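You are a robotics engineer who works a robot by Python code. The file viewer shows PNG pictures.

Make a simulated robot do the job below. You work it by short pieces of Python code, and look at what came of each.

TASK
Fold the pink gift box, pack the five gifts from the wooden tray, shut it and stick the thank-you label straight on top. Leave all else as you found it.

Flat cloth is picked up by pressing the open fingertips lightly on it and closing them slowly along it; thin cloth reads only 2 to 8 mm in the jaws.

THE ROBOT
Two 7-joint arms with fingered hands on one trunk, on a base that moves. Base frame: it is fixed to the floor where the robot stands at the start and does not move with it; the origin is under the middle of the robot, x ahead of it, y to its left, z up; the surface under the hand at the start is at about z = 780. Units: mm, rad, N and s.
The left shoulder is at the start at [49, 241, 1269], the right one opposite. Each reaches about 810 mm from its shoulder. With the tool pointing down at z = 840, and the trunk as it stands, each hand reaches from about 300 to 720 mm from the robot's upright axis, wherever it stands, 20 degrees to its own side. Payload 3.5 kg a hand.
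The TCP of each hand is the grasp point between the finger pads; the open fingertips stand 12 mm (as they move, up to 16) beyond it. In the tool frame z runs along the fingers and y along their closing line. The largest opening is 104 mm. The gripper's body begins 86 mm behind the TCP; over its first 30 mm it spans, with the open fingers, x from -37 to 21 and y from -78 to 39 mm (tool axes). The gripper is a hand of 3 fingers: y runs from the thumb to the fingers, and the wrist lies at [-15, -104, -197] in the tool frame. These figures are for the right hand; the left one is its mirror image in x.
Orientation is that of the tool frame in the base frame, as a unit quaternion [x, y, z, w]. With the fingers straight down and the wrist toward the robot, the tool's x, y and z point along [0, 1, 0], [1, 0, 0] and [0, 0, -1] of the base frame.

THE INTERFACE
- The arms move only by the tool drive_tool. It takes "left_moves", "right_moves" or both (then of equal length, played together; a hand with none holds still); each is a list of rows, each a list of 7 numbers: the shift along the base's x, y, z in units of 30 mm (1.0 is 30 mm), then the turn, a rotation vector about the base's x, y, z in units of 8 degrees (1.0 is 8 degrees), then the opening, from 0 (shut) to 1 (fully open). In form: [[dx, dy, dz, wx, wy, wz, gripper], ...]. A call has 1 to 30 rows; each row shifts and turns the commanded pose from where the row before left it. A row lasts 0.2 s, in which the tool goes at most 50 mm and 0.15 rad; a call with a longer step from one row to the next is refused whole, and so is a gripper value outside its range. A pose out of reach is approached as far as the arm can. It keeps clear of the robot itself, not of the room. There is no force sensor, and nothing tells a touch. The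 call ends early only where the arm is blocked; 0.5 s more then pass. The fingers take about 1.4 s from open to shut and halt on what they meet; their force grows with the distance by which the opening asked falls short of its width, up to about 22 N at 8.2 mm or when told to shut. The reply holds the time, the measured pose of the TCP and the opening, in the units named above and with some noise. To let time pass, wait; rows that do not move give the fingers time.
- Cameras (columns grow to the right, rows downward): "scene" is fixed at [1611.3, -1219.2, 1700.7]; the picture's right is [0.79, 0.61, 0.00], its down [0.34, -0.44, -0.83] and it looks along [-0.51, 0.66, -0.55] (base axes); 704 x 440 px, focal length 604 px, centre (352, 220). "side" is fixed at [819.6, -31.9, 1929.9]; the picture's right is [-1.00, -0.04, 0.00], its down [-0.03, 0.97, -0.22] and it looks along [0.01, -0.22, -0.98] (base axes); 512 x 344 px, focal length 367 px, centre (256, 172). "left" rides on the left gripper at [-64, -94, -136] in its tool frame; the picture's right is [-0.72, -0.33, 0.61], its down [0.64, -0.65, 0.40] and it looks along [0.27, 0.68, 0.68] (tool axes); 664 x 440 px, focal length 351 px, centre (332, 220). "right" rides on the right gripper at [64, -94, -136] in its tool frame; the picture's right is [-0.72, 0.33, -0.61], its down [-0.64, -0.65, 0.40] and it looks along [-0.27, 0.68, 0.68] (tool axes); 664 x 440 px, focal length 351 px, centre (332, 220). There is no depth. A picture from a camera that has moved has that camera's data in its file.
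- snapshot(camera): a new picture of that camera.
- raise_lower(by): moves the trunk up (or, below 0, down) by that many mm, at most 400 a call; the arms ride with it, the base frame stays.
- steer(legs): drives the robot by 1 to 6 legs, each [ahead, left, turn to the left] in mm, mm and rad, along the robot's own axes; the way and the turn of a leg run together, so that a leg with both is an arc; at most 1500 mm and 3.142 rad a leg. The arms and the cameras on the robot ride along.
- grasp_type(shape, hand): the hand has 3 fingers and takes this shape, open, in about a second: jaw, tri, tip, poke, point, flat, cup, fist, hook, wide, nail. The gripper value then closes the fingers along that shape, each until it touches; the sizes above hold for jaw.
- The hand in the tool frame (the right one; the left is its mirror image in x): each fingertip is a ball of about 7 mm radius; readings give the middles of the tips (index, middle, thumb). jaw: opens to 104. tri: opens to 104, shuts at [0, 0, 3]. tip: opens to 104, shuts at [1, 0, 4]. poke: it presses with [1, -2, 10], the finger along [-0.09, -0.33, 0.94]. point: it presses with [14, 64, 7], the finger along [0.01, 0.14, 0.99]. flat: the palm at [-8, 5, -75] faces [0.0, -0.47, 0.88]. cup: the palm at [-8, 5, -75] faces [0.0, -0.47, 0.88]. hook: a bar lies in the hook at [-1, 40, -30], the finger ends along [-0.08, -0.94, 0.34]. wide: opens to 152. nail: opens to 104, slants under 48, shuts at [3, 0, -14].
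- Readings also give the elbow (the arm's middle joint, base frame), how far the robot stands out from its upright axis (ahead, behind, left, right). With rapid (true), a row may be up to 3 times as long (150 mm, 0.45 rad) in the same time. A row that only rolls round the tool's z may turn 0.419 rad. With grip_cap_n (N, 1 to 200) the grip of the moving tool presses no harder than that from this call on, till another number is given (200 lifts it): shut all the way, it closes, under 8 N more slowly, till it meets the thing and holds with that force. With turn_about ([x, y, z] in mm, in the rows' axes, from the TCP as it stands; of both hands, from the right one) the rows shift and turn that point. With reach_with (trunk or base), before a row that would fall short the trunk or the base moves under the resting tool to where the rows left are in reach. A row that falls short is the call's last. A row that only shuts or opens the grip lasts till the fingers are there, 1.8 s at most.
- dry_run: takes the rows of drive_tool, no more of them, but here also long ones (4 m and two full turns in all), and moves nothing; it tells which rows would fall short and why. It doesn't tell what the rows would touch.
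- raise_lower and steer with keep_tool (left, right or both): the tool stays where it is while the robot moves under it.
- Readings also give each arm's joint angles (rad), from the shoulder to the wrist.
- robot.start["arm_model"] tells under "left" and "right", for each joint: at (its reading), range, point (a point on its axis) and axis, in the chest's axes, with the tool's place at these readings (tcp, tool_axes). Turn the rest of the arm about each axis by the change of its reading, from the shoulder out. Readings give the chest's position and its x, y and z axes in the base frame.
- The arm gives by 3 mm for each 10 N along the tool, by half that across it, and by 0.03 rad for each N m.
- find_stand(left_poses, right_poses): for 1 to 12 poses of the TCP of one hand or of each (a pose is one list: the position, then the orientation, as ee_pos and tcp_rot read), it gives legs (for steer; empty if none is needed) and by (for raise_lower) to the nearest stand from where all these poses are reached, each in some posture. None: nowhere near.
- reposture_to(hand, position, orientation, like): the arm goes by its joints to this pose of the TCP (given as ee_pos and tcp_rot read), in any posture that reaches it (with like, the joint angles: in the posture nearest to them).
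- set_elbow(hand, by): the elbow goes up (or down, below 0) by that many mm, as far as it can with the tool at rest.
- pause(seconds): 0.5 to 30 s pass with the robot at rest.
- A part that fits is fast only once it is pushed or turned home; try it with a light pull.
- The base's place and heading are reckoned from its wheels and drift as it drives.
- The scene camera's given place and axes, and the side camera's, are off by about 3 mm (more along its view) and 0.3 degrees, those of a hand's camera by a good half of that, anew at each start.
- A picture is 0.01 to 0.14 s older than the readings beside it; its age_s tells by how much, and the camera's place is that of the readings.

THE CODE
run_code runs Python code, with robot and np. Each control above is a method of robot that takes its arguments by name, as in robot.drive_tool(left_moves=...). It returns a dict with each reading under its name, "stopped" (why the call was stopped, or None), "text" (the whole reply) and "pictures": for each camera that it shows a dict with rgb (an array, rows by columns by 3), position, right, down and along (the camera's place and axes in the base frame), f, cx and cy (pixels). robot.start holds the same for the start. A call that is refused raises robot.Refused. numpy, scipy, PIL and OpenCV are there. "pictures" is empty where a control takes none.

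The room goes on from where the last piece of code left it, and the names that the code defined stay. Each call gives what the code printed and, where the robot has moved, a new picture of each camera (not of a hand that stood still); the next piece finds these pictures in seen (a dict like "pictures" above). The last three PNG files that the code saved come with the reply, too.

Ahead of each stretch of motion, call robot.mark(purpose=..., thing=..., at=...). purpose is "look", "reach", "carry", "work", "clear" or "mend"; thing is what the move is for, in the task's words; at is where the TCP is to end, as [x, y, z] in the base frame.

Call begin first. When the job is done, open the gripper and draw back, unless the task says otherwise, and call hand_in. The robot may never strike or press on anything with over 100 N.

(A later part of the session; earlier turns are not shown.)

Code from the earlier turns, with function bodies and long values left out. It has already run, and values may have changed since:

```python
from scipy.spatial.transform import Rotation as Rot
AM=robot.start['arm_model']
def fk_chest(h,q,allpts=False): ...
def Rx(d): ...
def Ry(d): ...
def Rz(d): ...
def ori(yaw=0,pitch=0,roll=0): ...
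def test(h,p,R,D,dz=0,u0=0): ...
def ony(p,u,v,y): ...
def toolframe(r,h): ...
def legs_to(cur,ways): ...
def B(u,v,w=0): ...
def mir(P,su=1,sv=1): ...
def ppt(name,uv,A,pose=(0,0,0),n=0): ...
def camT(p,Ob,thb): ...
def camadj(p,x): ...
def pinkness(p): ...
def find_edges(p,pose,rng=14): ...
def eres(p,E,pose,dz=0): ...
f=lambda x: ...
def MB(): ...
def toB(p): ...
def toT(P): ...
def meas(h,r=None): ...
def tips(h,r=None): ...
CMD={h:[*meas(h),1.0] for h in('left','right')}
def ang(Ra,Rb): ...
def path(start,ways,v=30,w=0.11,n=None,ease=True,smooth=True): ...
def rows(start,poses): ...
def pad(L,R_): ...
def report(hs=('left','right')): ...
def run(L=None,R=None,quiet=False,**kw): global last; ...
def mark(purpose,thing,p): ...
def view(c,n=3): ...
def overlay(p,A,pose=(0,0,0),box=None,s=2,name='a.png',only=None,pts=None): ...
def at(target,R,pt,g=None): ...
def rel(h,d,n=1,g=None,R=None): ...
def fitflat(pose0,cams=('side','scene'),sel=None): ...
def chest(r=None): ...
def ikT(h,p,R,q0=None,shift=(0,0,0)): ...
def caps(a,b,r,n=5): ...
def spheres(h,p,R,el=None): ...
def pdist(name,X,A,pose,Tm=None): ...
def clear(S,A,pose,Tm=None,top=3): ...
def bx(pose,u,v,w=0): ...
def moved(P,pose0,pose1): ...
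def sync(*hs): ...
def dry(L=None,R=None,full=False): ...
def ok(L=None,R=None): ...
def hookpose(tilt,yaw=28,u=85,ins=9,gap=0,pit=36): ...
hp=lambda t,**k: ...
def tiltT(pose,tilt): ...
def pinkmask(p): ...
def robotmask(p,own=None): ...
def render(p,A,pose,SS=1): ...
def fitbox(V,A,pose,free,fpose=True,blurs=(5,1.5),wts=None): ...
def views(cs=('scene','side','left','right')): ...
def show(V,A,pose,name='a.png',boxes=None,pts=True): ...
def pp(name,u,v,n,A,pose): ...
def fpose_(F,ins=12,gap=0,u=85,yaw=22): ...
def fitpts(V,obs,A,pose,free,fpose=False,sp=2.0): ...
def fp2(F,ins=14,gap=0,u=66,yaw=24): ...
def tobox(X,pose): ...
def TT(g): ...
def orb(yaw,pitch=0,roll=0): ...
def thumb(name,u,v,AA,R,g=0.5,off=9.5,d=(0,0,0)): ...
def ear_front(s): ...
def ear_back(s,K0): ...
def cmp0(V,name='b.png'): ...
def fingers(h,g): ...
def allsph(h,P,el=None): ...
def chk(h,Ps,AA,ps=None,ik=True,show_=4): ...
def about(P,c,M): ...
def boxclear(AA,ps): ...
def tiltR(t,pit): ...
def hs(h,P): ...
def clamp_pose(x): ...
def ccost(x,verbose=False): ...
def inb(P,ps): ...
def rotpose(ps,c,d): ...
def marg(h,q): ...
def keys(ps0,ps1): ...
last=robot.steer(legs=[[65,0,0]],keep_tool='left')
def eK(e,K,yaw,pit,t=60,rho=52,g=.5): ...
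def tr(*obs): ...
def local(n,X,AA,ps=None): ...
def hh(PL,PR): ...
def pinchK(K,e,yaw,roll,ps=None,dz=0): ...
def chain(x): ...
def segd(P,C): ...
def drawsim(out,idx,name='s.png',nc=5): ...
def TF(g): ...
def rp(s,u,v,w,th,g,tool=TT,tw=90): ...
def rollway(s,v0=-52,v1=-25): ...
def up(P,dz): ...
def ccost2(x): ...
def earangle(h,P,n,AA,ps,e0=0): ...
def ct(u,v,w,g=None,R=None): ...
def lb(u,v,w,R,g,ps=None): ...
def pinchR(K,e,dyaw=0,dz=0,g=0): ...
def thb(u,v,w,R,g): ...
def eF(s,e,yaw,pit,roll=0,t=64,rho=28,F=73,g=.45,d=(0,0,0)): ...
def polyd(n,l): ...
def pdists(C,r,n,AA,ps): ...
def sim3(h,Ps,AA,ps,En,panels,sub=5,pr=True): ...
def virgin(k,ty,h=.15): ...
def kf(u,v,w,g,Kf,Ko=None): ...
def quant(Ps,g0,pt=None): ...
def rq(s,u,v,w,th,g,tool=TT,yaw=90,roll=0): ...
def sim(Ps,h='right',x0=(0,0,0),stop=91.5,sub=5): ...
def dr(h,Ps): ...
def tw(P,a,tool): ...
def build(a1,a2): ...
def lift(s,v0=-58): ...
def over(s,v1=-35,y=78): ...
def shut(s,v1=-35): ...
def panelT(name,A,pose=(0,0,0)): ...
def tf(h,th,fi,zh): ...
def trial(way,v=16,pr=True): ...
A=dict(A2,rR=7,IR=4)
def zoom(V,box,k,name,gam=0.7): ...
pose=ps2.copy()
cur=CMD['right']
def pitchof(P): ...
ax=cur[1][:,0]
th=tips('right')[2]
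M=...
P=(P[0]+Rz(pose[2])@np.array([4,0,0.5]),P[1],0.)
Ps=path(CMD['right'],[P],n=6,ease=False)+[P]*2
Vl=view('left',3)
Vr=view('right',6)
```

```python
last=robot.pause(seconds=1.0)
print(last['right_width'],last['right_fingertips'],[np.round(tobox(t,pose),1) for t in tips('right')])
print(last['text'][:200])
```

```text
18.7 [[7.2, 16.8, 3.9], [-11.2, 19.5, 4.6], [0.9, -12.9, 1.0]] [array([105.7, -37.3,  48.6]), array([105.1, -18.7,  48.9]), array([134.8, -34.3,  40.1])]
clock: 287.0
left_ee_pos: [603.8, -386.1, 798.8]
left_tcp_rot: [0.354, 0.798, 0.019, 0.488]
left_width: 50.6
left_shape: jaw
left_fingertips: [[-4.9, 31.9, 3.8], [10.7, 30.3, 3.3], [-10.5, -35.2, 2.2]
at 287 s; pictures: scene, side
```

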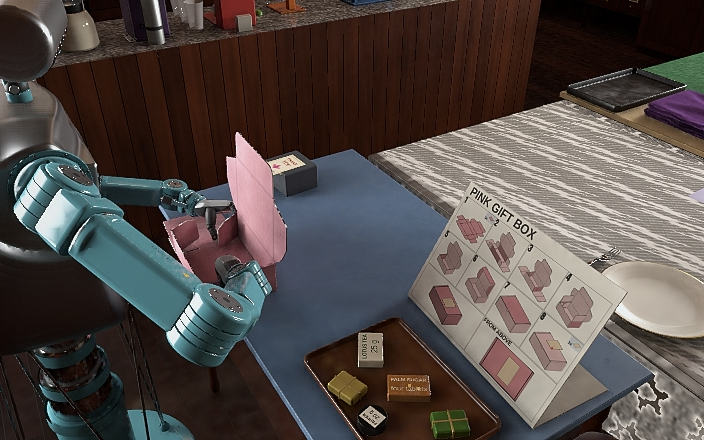

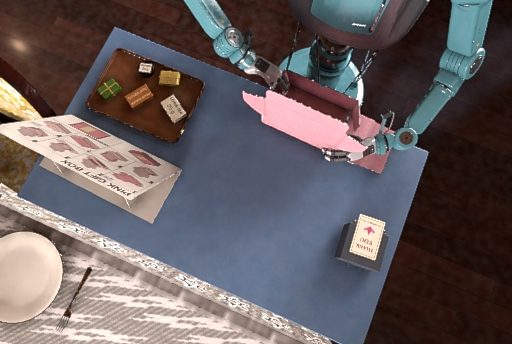

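```python
cur=CMD['right']; P=(cur[0]+Rz(pose[2])@np.array([7,0,1.5]),cur[1],0.)
Ps=path(cur,[P],n=4,ease=False)+[P]*2
mark('work','right inner wall of the gift box',P[0])
run(None,Ps)
print(last['text'][:80]); print([l for l in last['text'].split('\n') if not any(l.startswith(k) for k in('left','right','clock','robot','stands','chest','trunk'))])
print([np.round(tobox(t,pose),1) for t in tips('right')],[np.round(tobox(t,pose),1) for t in tips('left')])
Vl=view('left',3); Vr=view('right',3)
zoom(Vl,(484,130,664,330),5,'z1.png'); overlay(Vr,A,pose,(140,20,560,430),3,'r.png')
```

```text
right p [ 103.9 -185.6   47.3] err [-1.3  1.4 -1.1] rot [-0.2 -0.2  0.4] w 18.7 q [ 0.93  1.06 -1.54  1.97 -1.06  0.35  1.83]
   tips [[86.1, -190.4, 50.0], [85.5, -171.0, 49.4], [114.7, -186.8, 41.8]] tool [[7.2, 16.8, 3.9], [-11.9, 19.6, 5.6], [-0.4, -12.1, 1.0]] elb [ 479. -335.  317.]
clock: 288.3
left_ee_pos: [605.0, -387.3, 799.5]
left_tcp_rot: [0.356, 0.797, 0.
[]
[array([112.8, -37.8,  50. ]), array([111.7, -18.4,  49.4]), array([141.3, -33.3,  41.8])] [array([-88.3,  90.9,  33. ]), array([-96.6,  95.9,  20.6]), array([-99.6,  28.8,  12.3])]
at 288 s; pictures: scene, right, side, z1.png, r.png
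```

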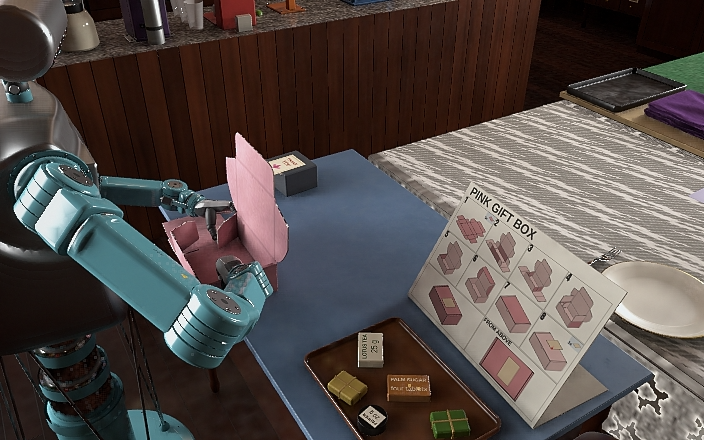

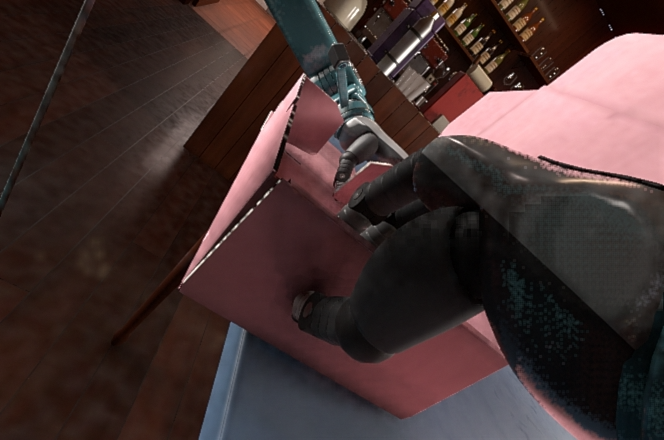

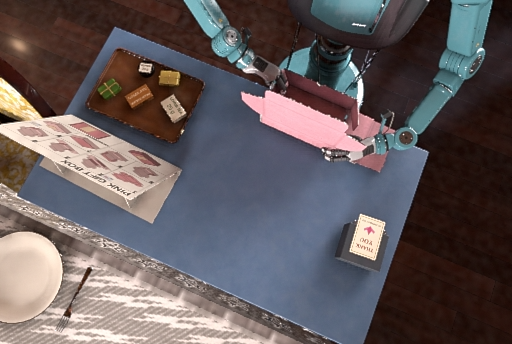

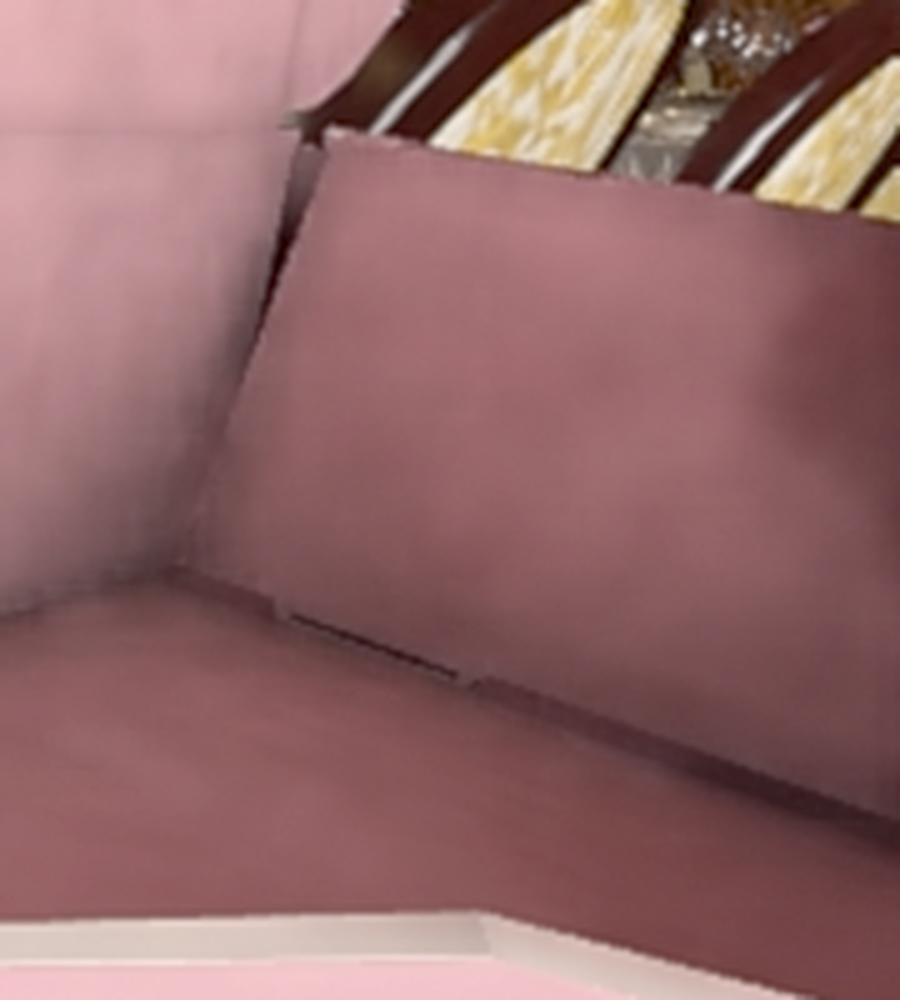

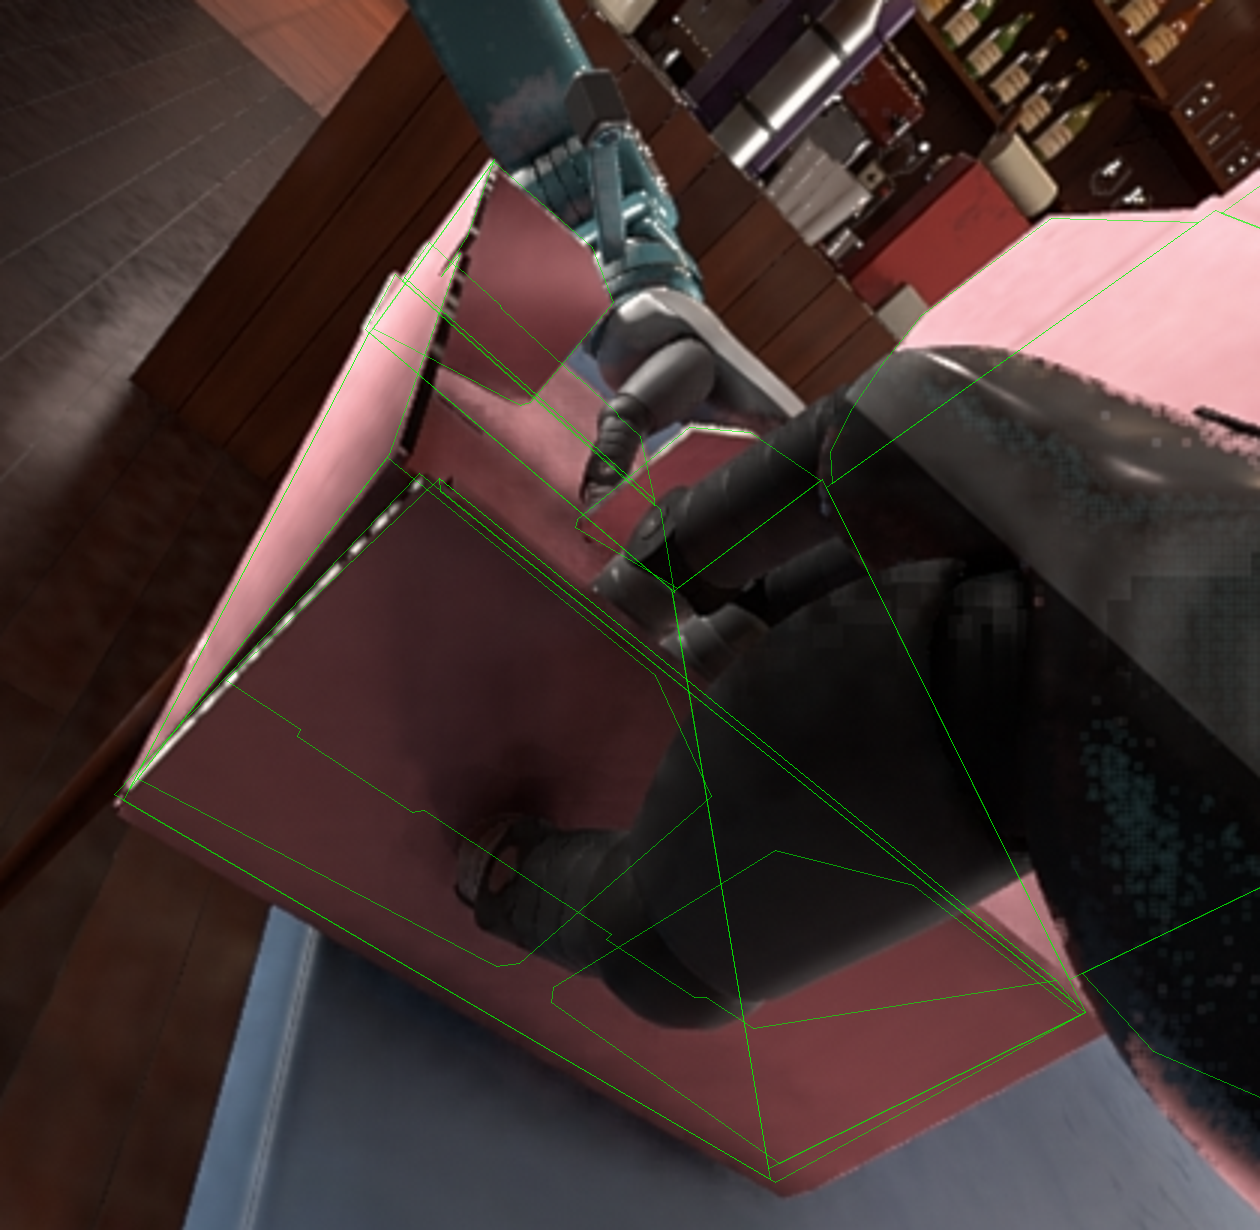

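```python
print('left err',np.round(meas('left')[0]-CMD['left'][0],1))
V={'left':Vl,'right':Vr}
obs=[('right','SR',(128,-83.3),(179.3,290.7)),('right','SR',(207.5,-83.3),(281.7,177.3)),('right','SR',(128,83.3),(401.7,419)),('right','SR',(207.5,83.3),(507.7,365)),
('left','IR',(290.3,76.2),(484+180/5,130+565/5)),('left','IR',(214,79.5),(484+328/5,130+133/5)),('left','K',(125.5,159.5),(484+295/5,130+137/5))]
A2,ps2=fitpts(V,obs,dict(A),pose+[6,0,0],['SR','rR','IR','K'],fpose=True,sp=5)
print([np.round(tobox(t,ps2),1) for t in tips('right')])
print(np.round([tobox(x,ps2) for x in ppt('IR',np.array([(214,0),(290.3,0),(293.3,0)]),A2,ps2)],1))
pose=ps2.copy()
way=[tf('right',(137,-33,31),(100,-29,37),(0,0,-1)),tf('right',(136,-33,29),(108,-29,37.5),(0,0,-1)),tf('right',(135.5,-33,29),(114,-30,39),(0,0,-1))]
for P in way:
    Q=inb(P,pose); print(round(pitchof(Q)),round(P[2],2)); chk('right',[Q],dict(A,rR=90,IR=90),show_=4)
Ps=trial(way,v=8)
```

```text
left err [2.3 0.7 3.8]
pose [ -22.8 -146.5   -2.3] {'K': 86.9, 'lid': -1.7, 'F': 85.5, 'tuck': 0.7, 'eFL': 64.5, 'eFR': 90.0, 'eKR': 90.0, 'eKL': 119.0, 'dL': 3.5, 'dR': 0.0, 'SR': 90.0, 'tl': 0.0, 'rR': 69.3, 'IR': 97.7} res [ 0.  -1.   0.1  1.9 -0.6  1.  -1.  -0.6  0.1 -0.7 -0.1  0.8 -0.3  3.  -0.5  0.4 -0.2 -0.  -0.2  0.2  0. ]
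[array([110.5, -39.4,  50. ]), array([109.2, -20.1,  49.4]), array([139. , -34.6,  41.8])]
[[122.    0.   82.8]
 [104.8  -0.    8.5]
 [104.1  -0.    5.5]]
9 0.22
 chk right 1 ikerr 0 [('thumb', 'SR', -1, '@0'), ('palm', 'IR', 10, '@0'), ('fing', 'IR', 12, '@0'), ('thumb', 'rR', 14, '@0'), ('fing', 'rR', 18, '@0'), ('palm', 'SR', 20, '@0')]
17 0.14
 chk right 1 ikerr 0 [('thumb', 'SR', -1, '@0'), ('fing', 'IR', 4, '@0'), ('palm', 'rR', 9, '@0'), ('fing', 'rR', 14, '@0'), ('palm', 'SR', 21, '@0'), ('thenar', 'rR', 28, '@0')]
25 0.09
 chk right 1 ikerr 0 [('fing', 'IR', -2, '@0'), ('thumb', 'SR', -2, '@0'), ('fing', 'rR', 0, '@0'), ('palm', 'rR', 12, '@0'), ('palm', 'SR', 27, '@0')]
5 [(0, -1.6, 2.3), (0, -1.0, 2.4), (0, -1.0, 1.9)]
    every row is in reach
at 288 s; pictures: scene, side
```

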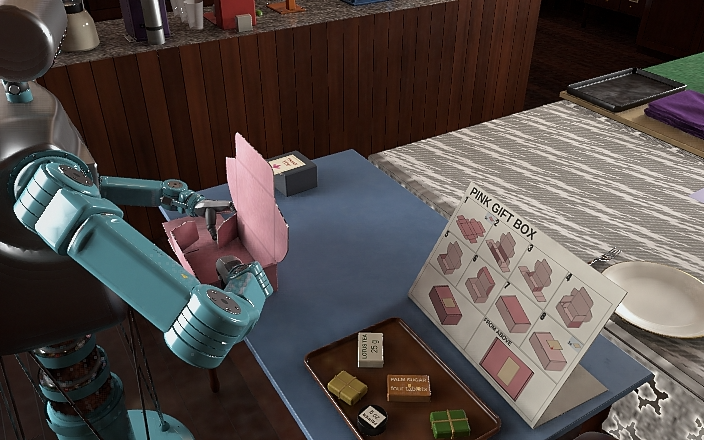

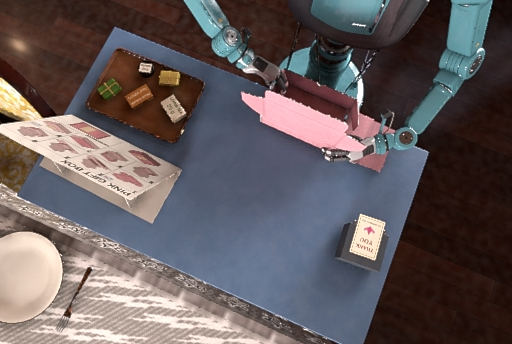

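```python
pose=pose+np.r_[(Rz(pose[2])@[3.5,0,0])[:2],0]
w0=tf('right',(137,-34,39),(100,-30,47),(0,0,-1))
way=[w0,tf('right',(137,-33,30),(99,-29,35),(0,0,-1))]
Ps=path(CMD['right'],[inb(P,pose) for P in way],n=5,ease=False)
Ps=[(P[0],P[1],.24) for P in Ps]
w2=[tf('right',(136,-33,29),(108,-29,36),(0,0,-1)),tf('right',(135.5,-33,29.5),(114,-30,38),(0,0,-1))]
Q=path(Ps[-1],[inb(P,pose) for P in w2],n=7,ease=False)
gs=[.19,.14,.09,.04,0,0,0]
Ps+= [(P[0],P[1],g) for P,g in zip(Q,gs)]
Ps+=[Ps[-1]]*2
print([round(pitchof(P)) for P in Ps])
mark('work','right inner wall of the gift box',Ps[-1][0])
run(None,Ps)
def extra(): print([l for l in last['text'].split('\n') if not any(l.startswith(k) for k in('left','right','clock','robot','stands','chest','trunk'))])
extra()
print([np.round(tobox(t,pose),1) for t in tips('right')],[np.round(tobox(t,pose),1) for t in tips('left')])
Vl=view('left',3); Vr=view('right',3)
zoom(Vl,(484,130,664,330),5,'z1.png'); overlay(Vr,A,pose,(140,20,560,430),3,'r.png')
```

```text
[19, 16, 13, 10, 7, 9, 11, 13, 15, 17, 19, 21, 21, 21]
right p [ 103.9 -182.9   36.3] err [-0.9  0.4 -0.4] rot [-0.  -0.2  0.1] w 20.3 q [ 0.97  1.05 -1.63  1.96 -1.07  0.29  1.85]
   tips [[87.7, -186.1, 39.1], [88.2, -169.2, 39.2], [113.8, -185.0, 31.9]] tool [[6.0, 15.4, 3.0], [-10.8, 17.7, 3.8], [0.3, -11.0, 0.5]] elb [ 477. -330.  321.]
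[]
[array([108.5, -35.1,  39.1]), array([108.3, -18.1,  39.2]), array([134.5, -32.9,  31.9])] [array([-95.8,  86.3,  32.5]), array([-104.3,   91.1,   20. ]), array([-107.1,   24.5,   10.6])]
at 292 s; pictures: scene, right, side, z1.png, r.png
```

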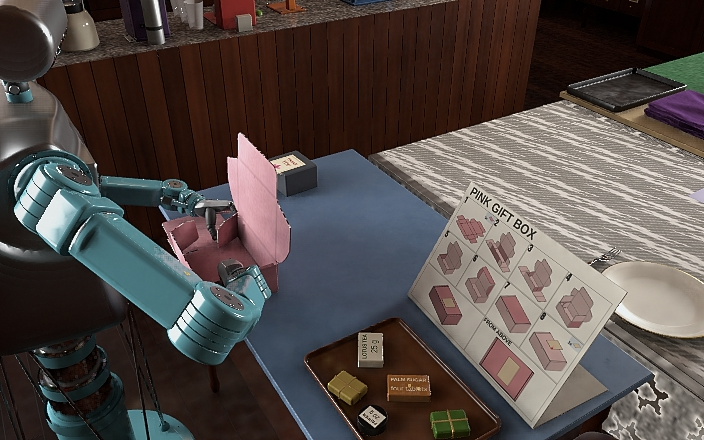

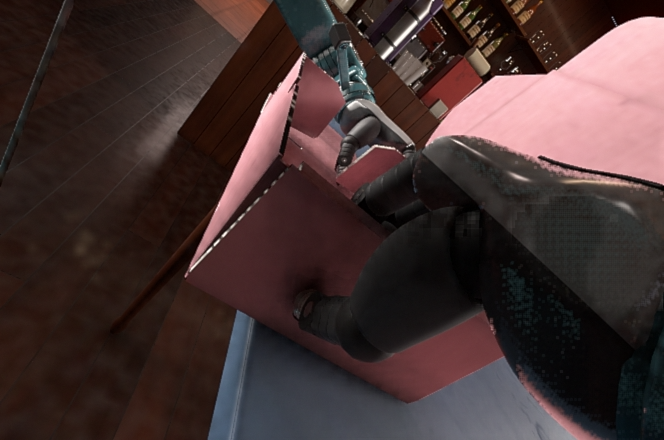

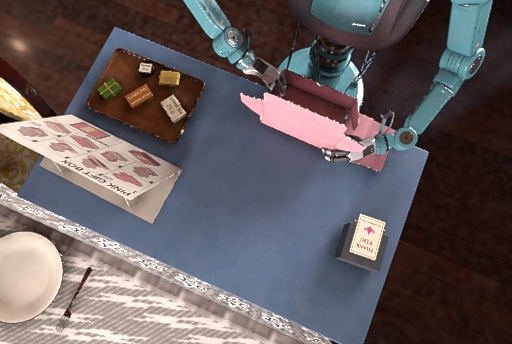

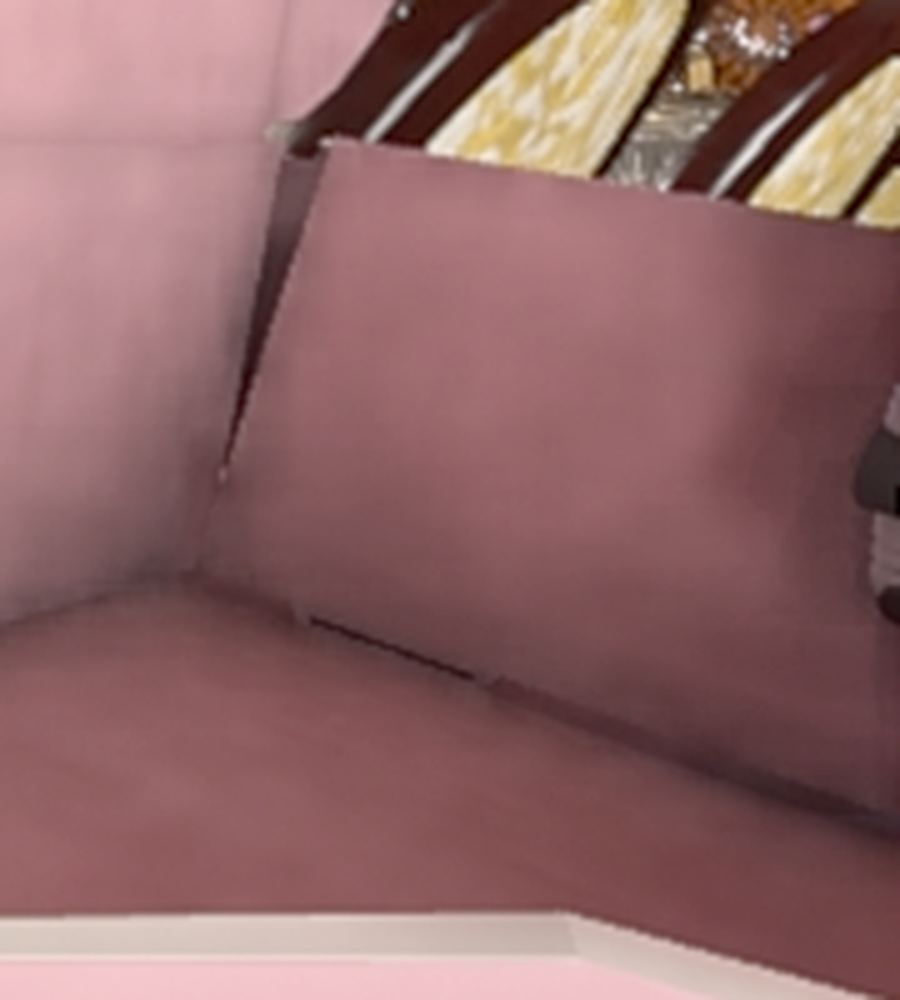

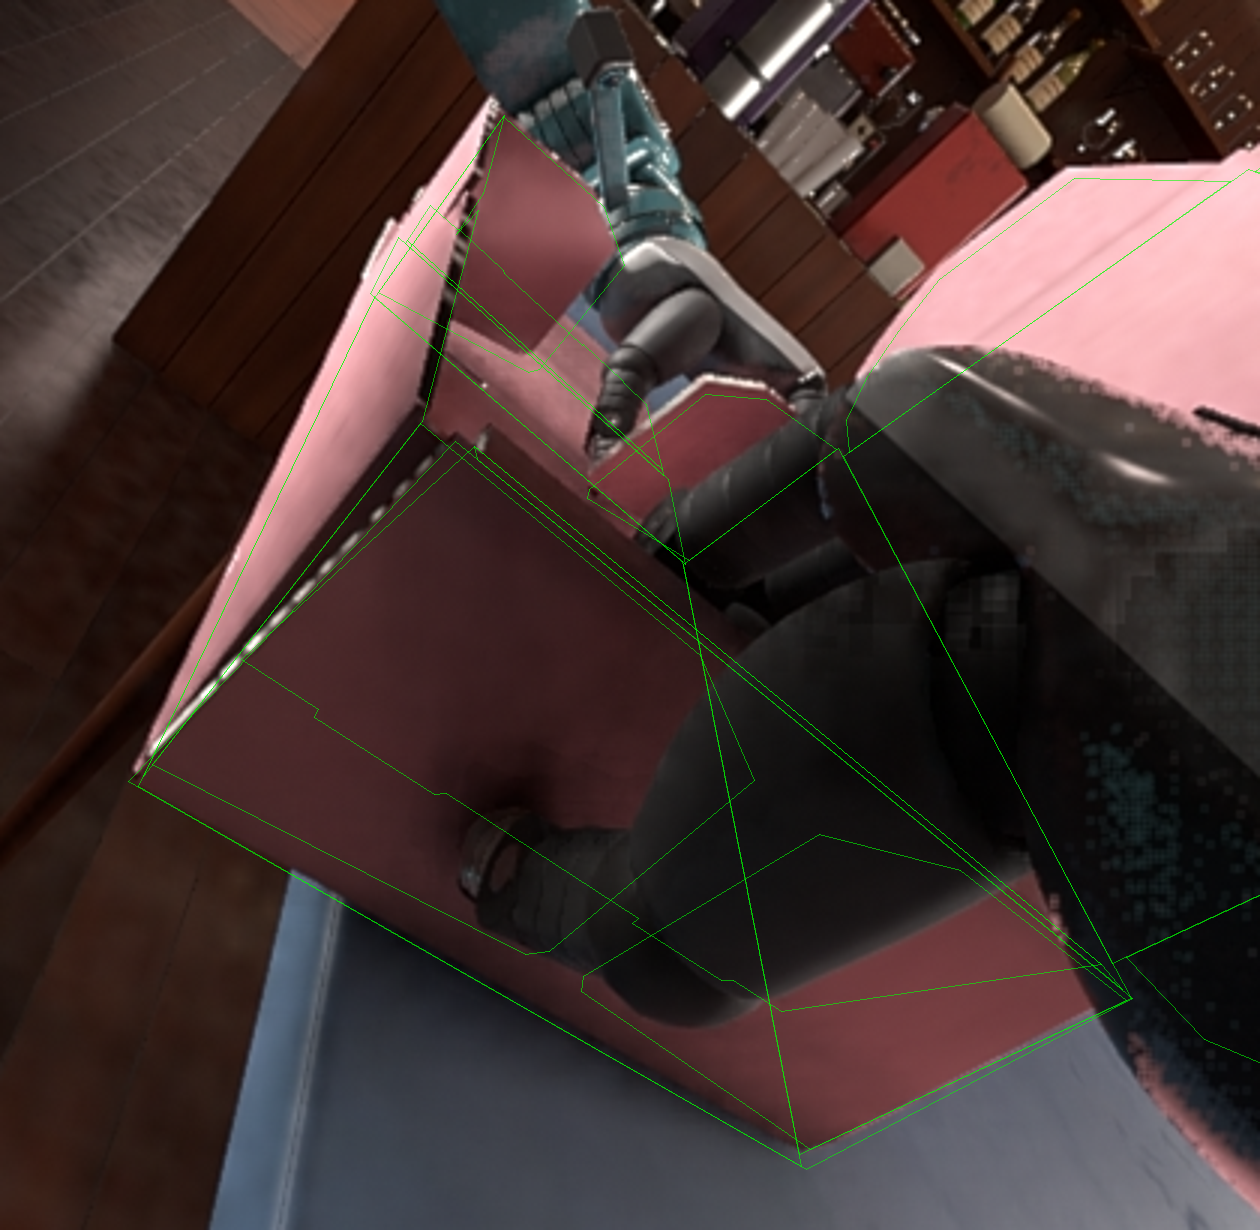

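```python
def pin(s,w,pitch,yaw=84,roll=0,g=.08,v=-30,u=135.3): return rq(s,u,v,w,pitch,g,TT,yaw,roll)
for w_,pt,yaw,roll in[(25,-3,84,0),(25,0,84,0),(25,0,78,0),(27,-3,84,12),(27,-3,84,-12),(27,-5,80,-20),(27,-5,80,20)]:
    P=pin(1,w_,pt,yaw,roll); print(w_,pt,yaw,roll,np.round(P[0]+P[1]@TF(.08)),np.round(P[1][:,2],2))
    chk('right',[inb(P,pose)],dict(A,rR=80,IR=100),show_=3)
    Ps=path(CMD['right'],[inb(P,pose)],n=8,ease=False); q=None
    for Q in Ps: q,e,er,el=ikT('right',Q[0],Q[1],q)
    print('   ',np.round(q,2),round(e,1),dr('right',Ps))
print(AM['right']['range'])
```

```text
25 -3 84 0 [113. -25.  23.] [ 0.05 -0.01 -1.  ]
 chk right 1 ikerr 0 [('thumb', 'SR', -2, '@0'), ('fing', 'IR', -1, '@0'), ('palm', 'IR', 3, '@0'), ('palm', 'rR', 10, '@0'), ('thenar', 'rR', 12, '@0')]
    [ 0.3   0.55 -0.58  2.04 -2.2   1.36  2.48] 0.0 every row is in reach
25 0 84 0 [113. -25.  24.] [ 0.  0. -1.]
 chk right 1 ikerr 0 [('thumb', 'SR', -2, '@0'), ('fing', 'IR', 0, '@0'), ('palm', 'rR', 2, '@0'), ('fing', 'rR', 13, '@0'), ('thenar', 'SR', 15, '@0')]
    [ 0.27  0.57 -0.56  2.03 -2.15  1.31  2.44] 0.0 every row is in reach
25 0 78 0 [113. -23.  24.] [ 0.  0. -1.]
 chk right 1 ikerr 0 [('fing', 'IR', -2, '@0'), ('thumb', 'SR', -2, '@0'), ('palm', 'rR', 1, '@0'), ('thenar', 'rR', 14, '@0'), ('fing', 'base', 16, '@0')]
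    [ 0.18  0.48 -0.44  2.07 -2.26  1.37  2.47] 0.0 every row is in reach
27 -3 84 12 [113. -25.  24.] [ 0.03 -0.21 -0.98]
 chk right 1 ikerr 0 [('thumb', 'SR', -2, '@0'), ('fing', 'IR', -1, '@0'), ('palm', 'rR', 1, '@0'), ('thumb', 'rR', 8, '@0'), ('palm', 'IR', 9, '@0')]
    [ 0.63  0.72 -0.94  1.87 -1.84  1.19  2.61] 0.0 every row is in reach
27 -3 84 -12 [113. -25.  25.] [ 0.07  0.2  -0.98]
 chk right 1 ikerr 0 [('thumb', 'SR', -2, '@0'), ('fing', 'IR', 0, '@0'), ('palm', 'IR', 5, '@0'), ('palm', 'rR', 11, '@0'), ('thenar', 'SR', 11, '@0')]
    [ 0.11  0.46 -0.47  2.17 -2.44  1.35  2.34] 0.0 every row is in reach
27 -5 80 -20 [113. -23.  25.] [ 0.14  0.32 -0.94]
 chk right 1 ikerr 0 [('thumb', 'SR', -2, '@0'), ('fing', 'IR', -1, '@0'), ('palm', 'IR', 5, '@0'), ('thenar', 'rR', 5, '@0'), ('palm', 'rR', 9, '@0')]
    [-0.02  0.34 -0.42  2.25 -2.7   1.34  2.27] 0.0 every row is in reach
27 -5 80 20 [113. -24.  23.] [ 0.02 -0.35 -0.94]
 chk right 1 ikerr 0 [('palm', 'IR', -3, '@0'), ('fing', 'IR', -2, '@0'), ('thumb', 'SR', -2, '@0'), ('palm', 'rR', 5, '@0'), ('fing', 'base', 11, '@0')]
    [ 0.91  0.78 -1.29  1.78 -1.6   1.02  2.7 ] 0.0 every row is in reach
[[-1.15192, 2.96706], [-0.40143, 2.56563], [-2.56563, 2.56563], [0.03491, 2.51327], [-2.86234, 2.86234], [-2.00713, 2.00713], [-3.00197, 3.00197]]
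at 292 s; pictures: scene, side
```

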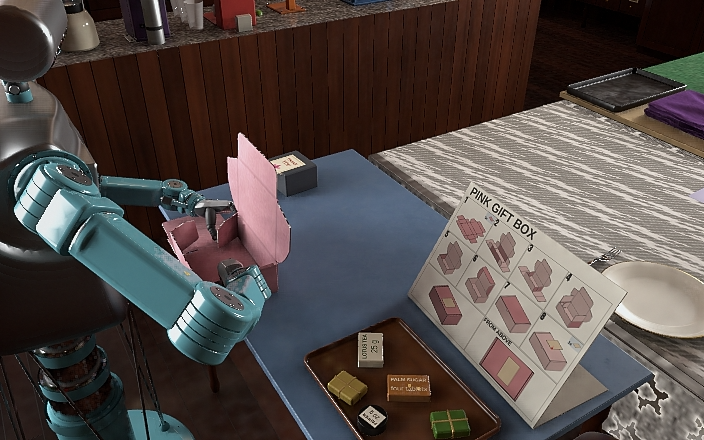

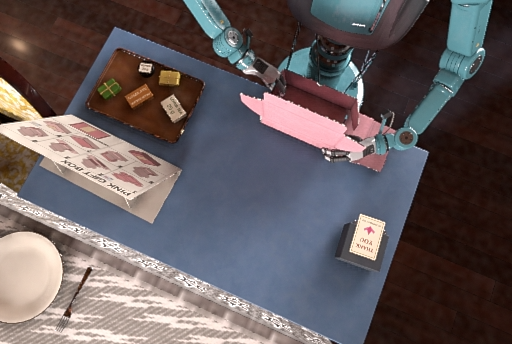

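```python
Pa=inb(pin(1,27.5,-5,g=.22,u=136.5,v=-31),pose); Pb=inb(pin(1,27.5,3,g=.08,u=135,v=-31),pose)
Ps=[(P[0],P[1],.24) for P in path(CMD['right'],[Pa],n=6,ease=False)]
Q=path(Ps[-1],[Pb],n=6,ease=False); Ps+=[(P[0],P[1],g) for P,g in zip(Q,[.17,.1,.04,0,0,0])]; Ps+=[Ps[-1]]*2
chk('right',Ps[:6],dict(A,rR=80,IR=90),show_=3)
mark('work','right inner wall of the gift box',Ps[-1][0])
run(None,Ps); extra()
print([np.round(tobox(t,pose),1) for t in tips('right')],[np.round(tobox(t,pose),1) for t in tips('left')])
Vl=view('left',3); Vr=view('right',3)
zoom(Vl,(484,130,664,330),5,'z1.png'); overlay(Vr,A,pose,(140,20,560,430),3,'r.png')
```

```text
chk right 6 ikerr 0 [('fing', 'IR', -1, '@0'), ('thumb', 'SR', 0, '@5'), ('thumb', 'rR', 1, '@5'), ('palm', 'rR', 5, '@3'), ('palm', 'IR', 5, '@2')]
right p [ 102.1 -179.7   32.2] err [-0.7  1.7  1.1] rot [ 0.  0. -0.] w 10.0 q [ 1.16  0.93 -1.73  2.03 -1.91  0.55  2.81]
   tips [[92.4, -185.8, 30.2], [92.7, -168.8, 29.3], [110.8, -181.1, 30.9]] tool [[7.5, 8.6, 2.5], [-9.4, 10.7, 3.5], [0.1, -8.9, 0.8]] elb [ 453. -289.  333.]
[]
[array([113.2, -34.6,  30.2]), array([112.8, -17.6,  29.3]), array([131.4, -29.1,  30.9])] [array([-98.1,  87.1,  31.7]), array([-106.8,   92. ,   20.2]), array([-109.7,   25.3,   10.8])]
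at 295 s; pictures: scene, right, side, z1.png, r.png
```

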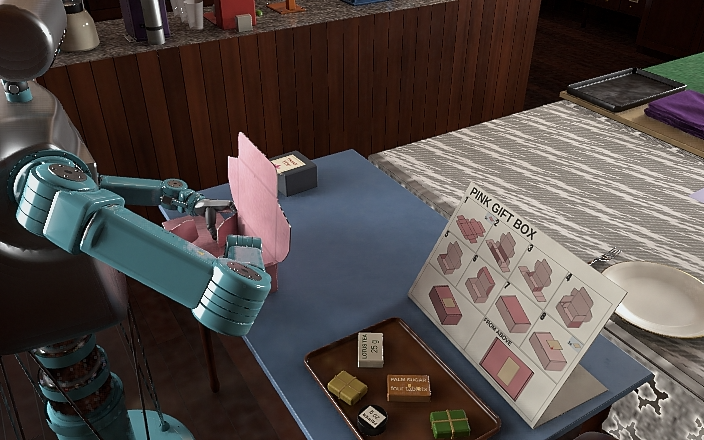

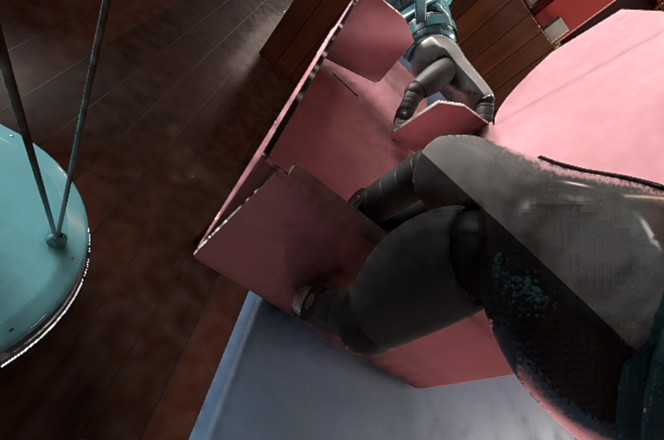

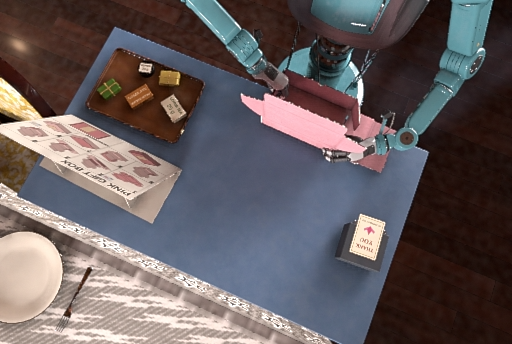

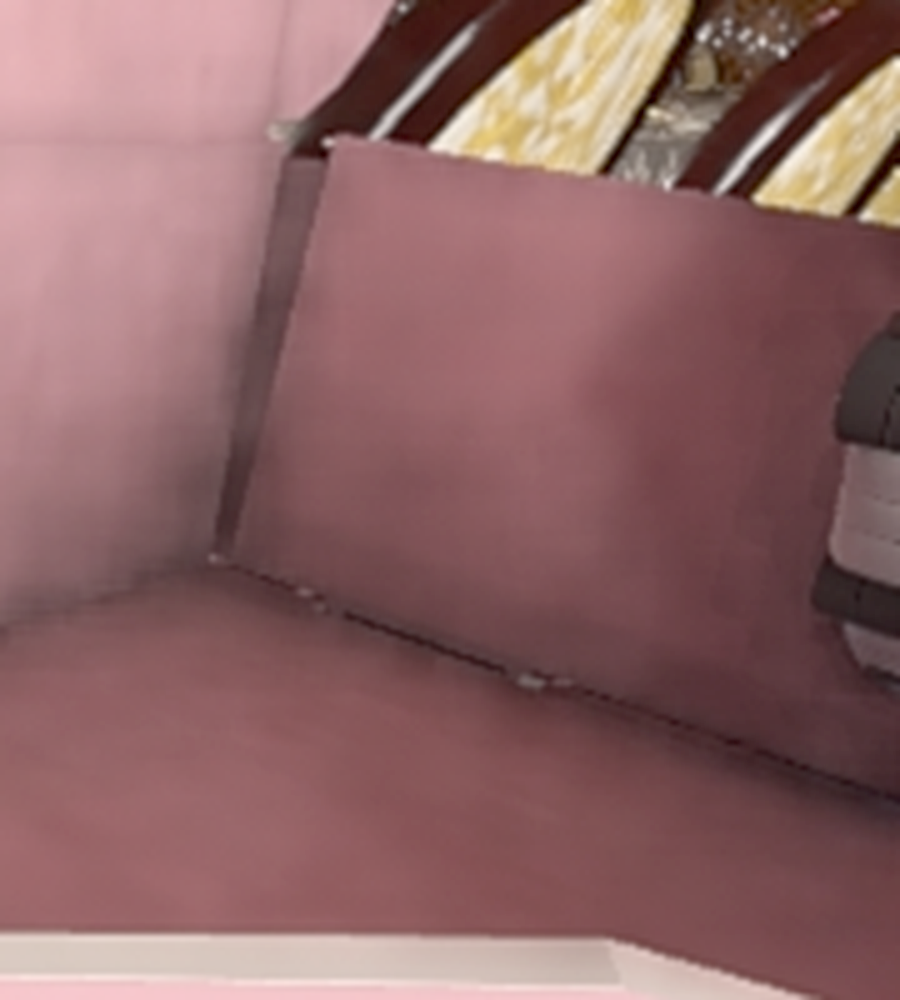

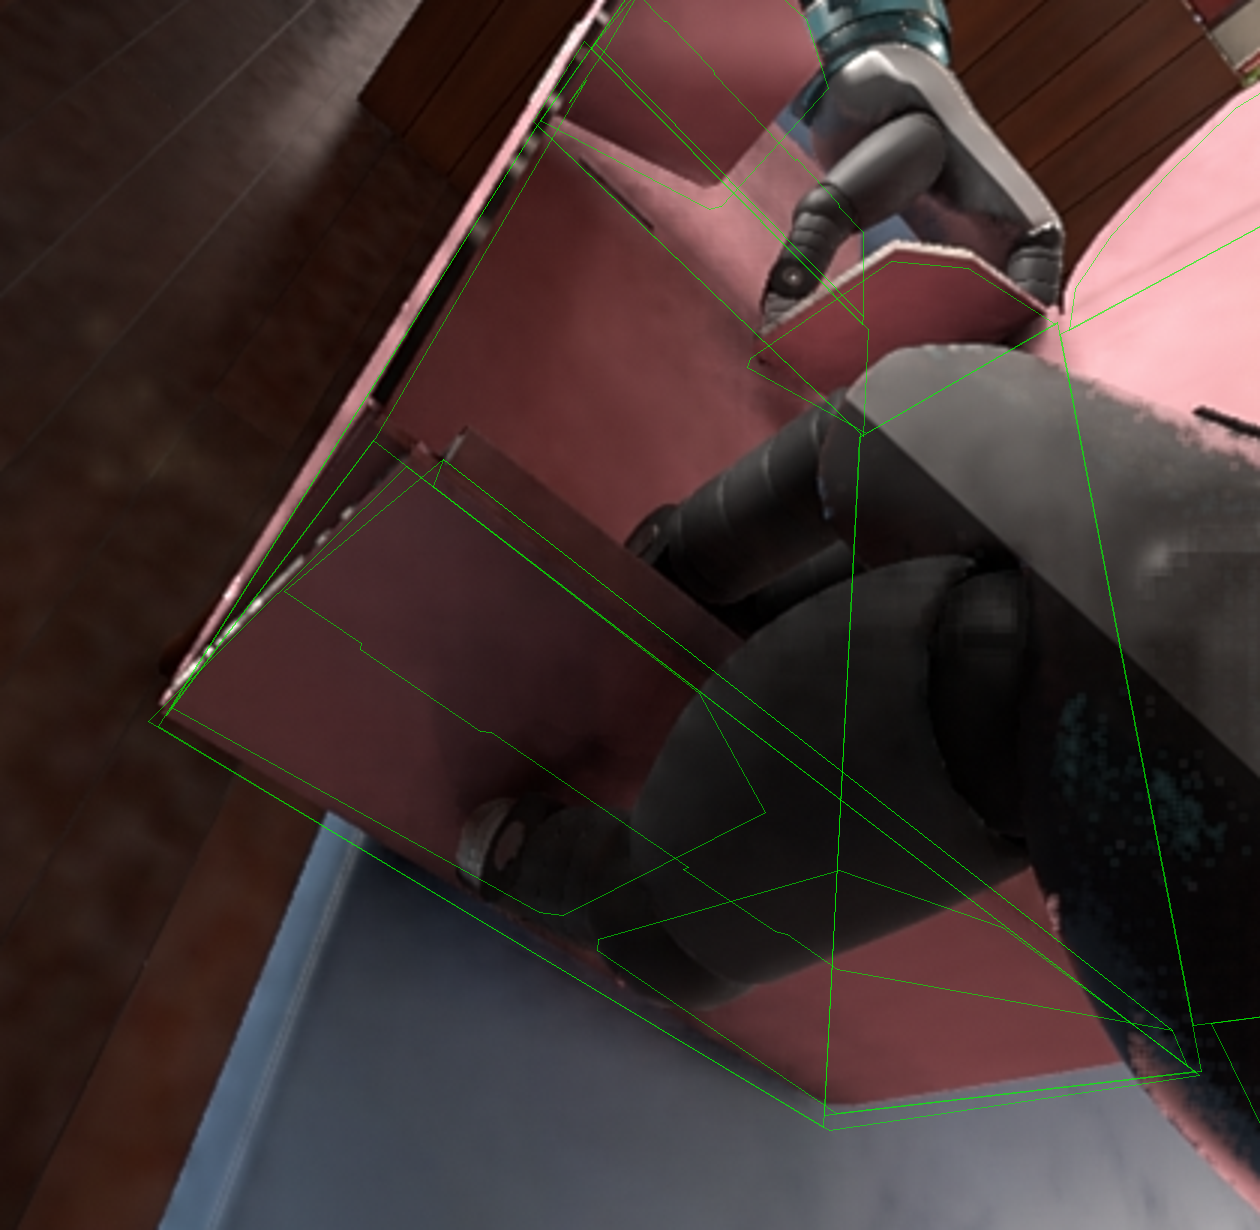

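```python
cur=CMD['right']; P=up(cur,-9)
Ps=path(cur,[P],n=4,ease=False)+[P]
mark('work','right inner wall of the gift box',P[0])
run(None,Ps); extra()
print([np.round(tobox(t,pose),1) for t in tips('right')],[np.round(tobox(t,pose),1) for t in tips('left')])
Vl=view('left',3); Vr=view('right',3)
zoom(Vl,(484,130,664,330),5,'z1.png'); overlay(Vr,A,pose,(140,20,560,430),3,'r.png')
```

```text
right p [ 101.8 -179.7   29.9] err [-1.   1.7  7.8] rot [ 0.2  0.3 -0.1] w 10.5 q [ 1.16  0.93 -1.72  2.02 -1.91  0.53  2.8 ]
   tips [[92.1, -184.9, 27.9], [92.4, -168.8, 27.1], [110.5, -181.1, 28.6]] tool [[6.6, 8.7, 2.5], [-9.4, 10.7, 3.5], [0.1, -8.9, 0.8]] elb [ 451. -288.  331.]
[]
[array([112.8, -33.7,  27.9]), array([112.5, -17.6,  27.1]), array([131.1, -29.2,  28.6])] [array([-98.1,  86.9,  31.7]), array([-106.9,   91.7,   20.2]), array([-109.7,   25.1,   10.8])]
at 296 s; pictures: scene, side, z1.png, r.png
```

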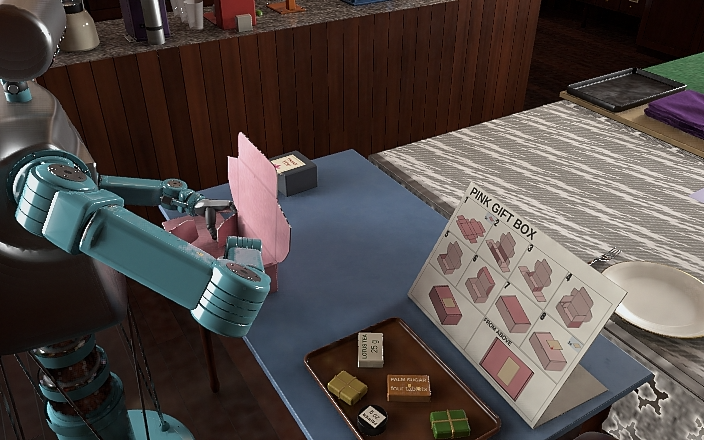

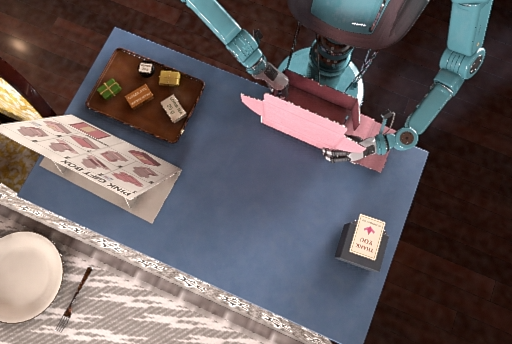

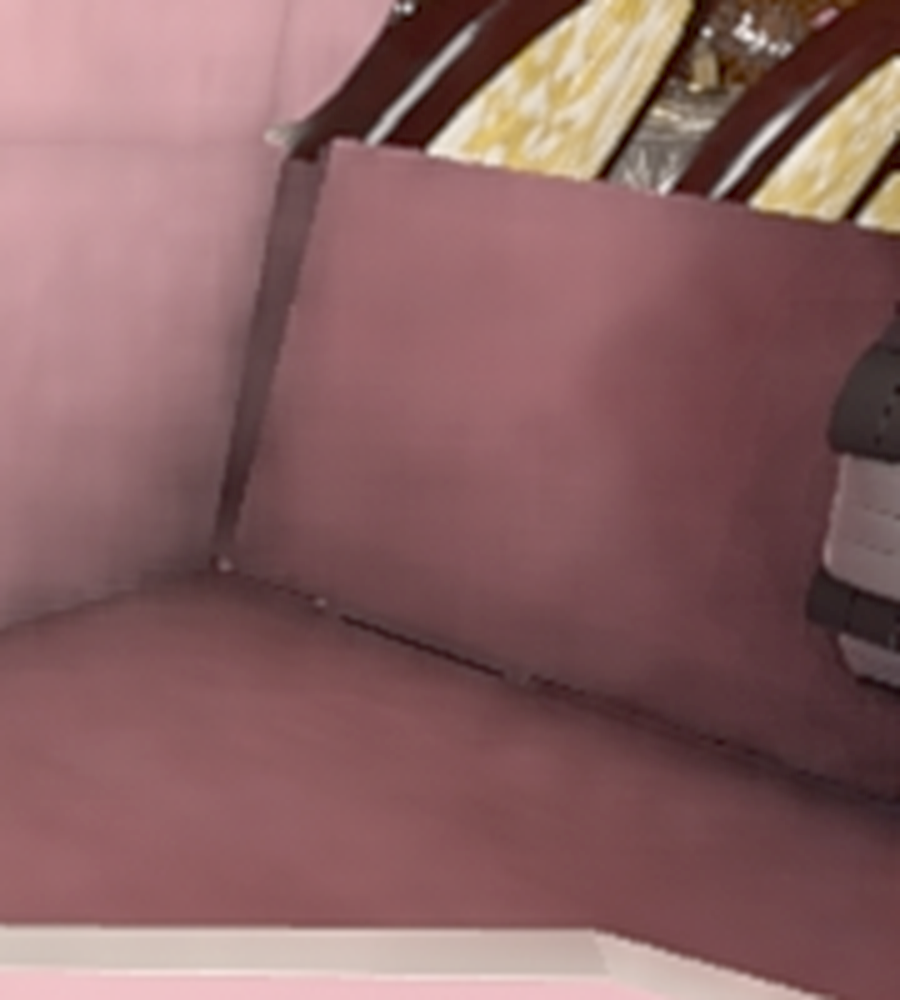

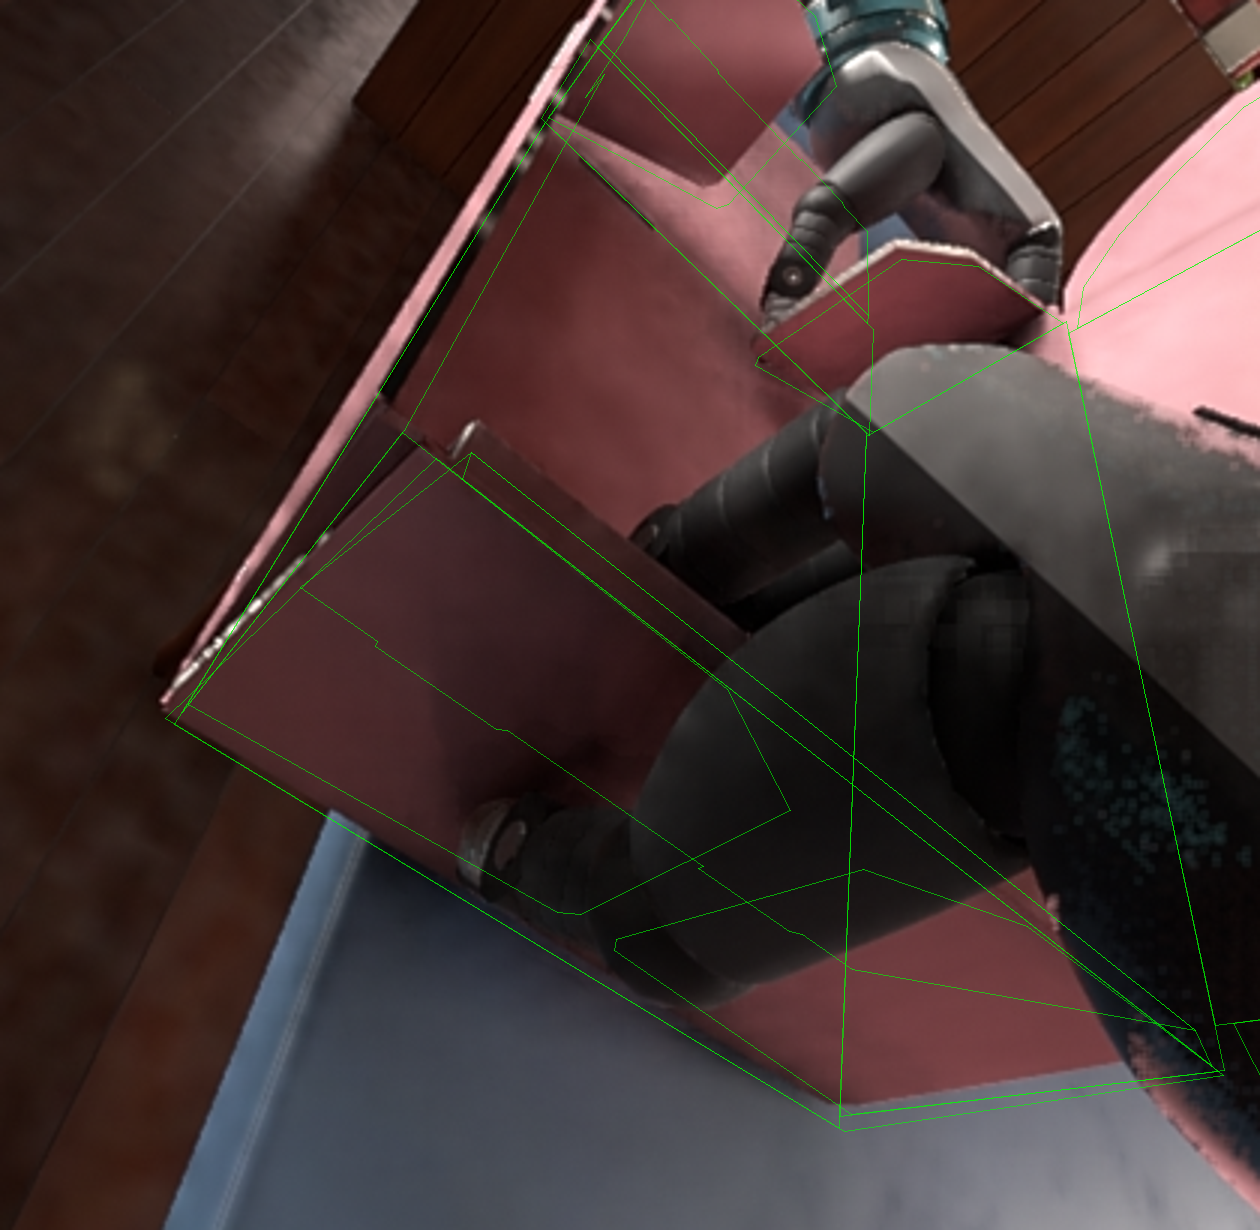

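```python
cur=CMD['right']; P=up(cur,-4)
Ps=path(cur,[P],n=3,ease=False)+[P]*2
mark('work','right inner wall of the gift box',P[0])
run(None,Ps,grip_cap_n=8); extra(); print([k for k in last.keys() if not k.startswith(('left','right'))])
print([np.round(tobox(t,pose),1) for t in tips('right')],[np.round(tobox(t,pose),1) for t in tips('left')])
Vl=view('left',3); Vr=view('right',3)
zoom(Vl,(484,130,664,330),5,'z1.png'); overlay(Vr,A,pose,(140,20,560,430),3,'r.png')
```

```text
right p [ 101.6 -179.6   24.3] err [-1.2  1.9  6.2] rot [0.2 0.3 0.1] w 12.4 q [ 1.15  0.92 -1.73  2.   -1.91  0.53  2.79]
   tips [[91.9, -184.1, 21.5], [92.3, -166.9, 23.1], [112.5, -180.7, 22.5]] tool [[5.9, 8.8, 3.3], [-11.2, 10.9, 1.9], [-0.4, -11.0, 1.2]] elb [ 450. -289.  324.]
[]
['stopped', 'text', 'clock', 'trunk travel left (down, up)', 'robot x, y, heading', 'stands out', 'chest position', 'chest axes', 'pictures']
[array([112.6, -32.9,  21.5]), array([112.3, -15.7,  23.1]), array([133. , -28.7,  22.5])] [array([-98. ,  86.9,  31.7]), array([-106.8,   91.8,   20.2]), array([-109.6,   25.1,   10.8])]
at 297 s; pictures: scene, right, side, z1.png, r.png
```

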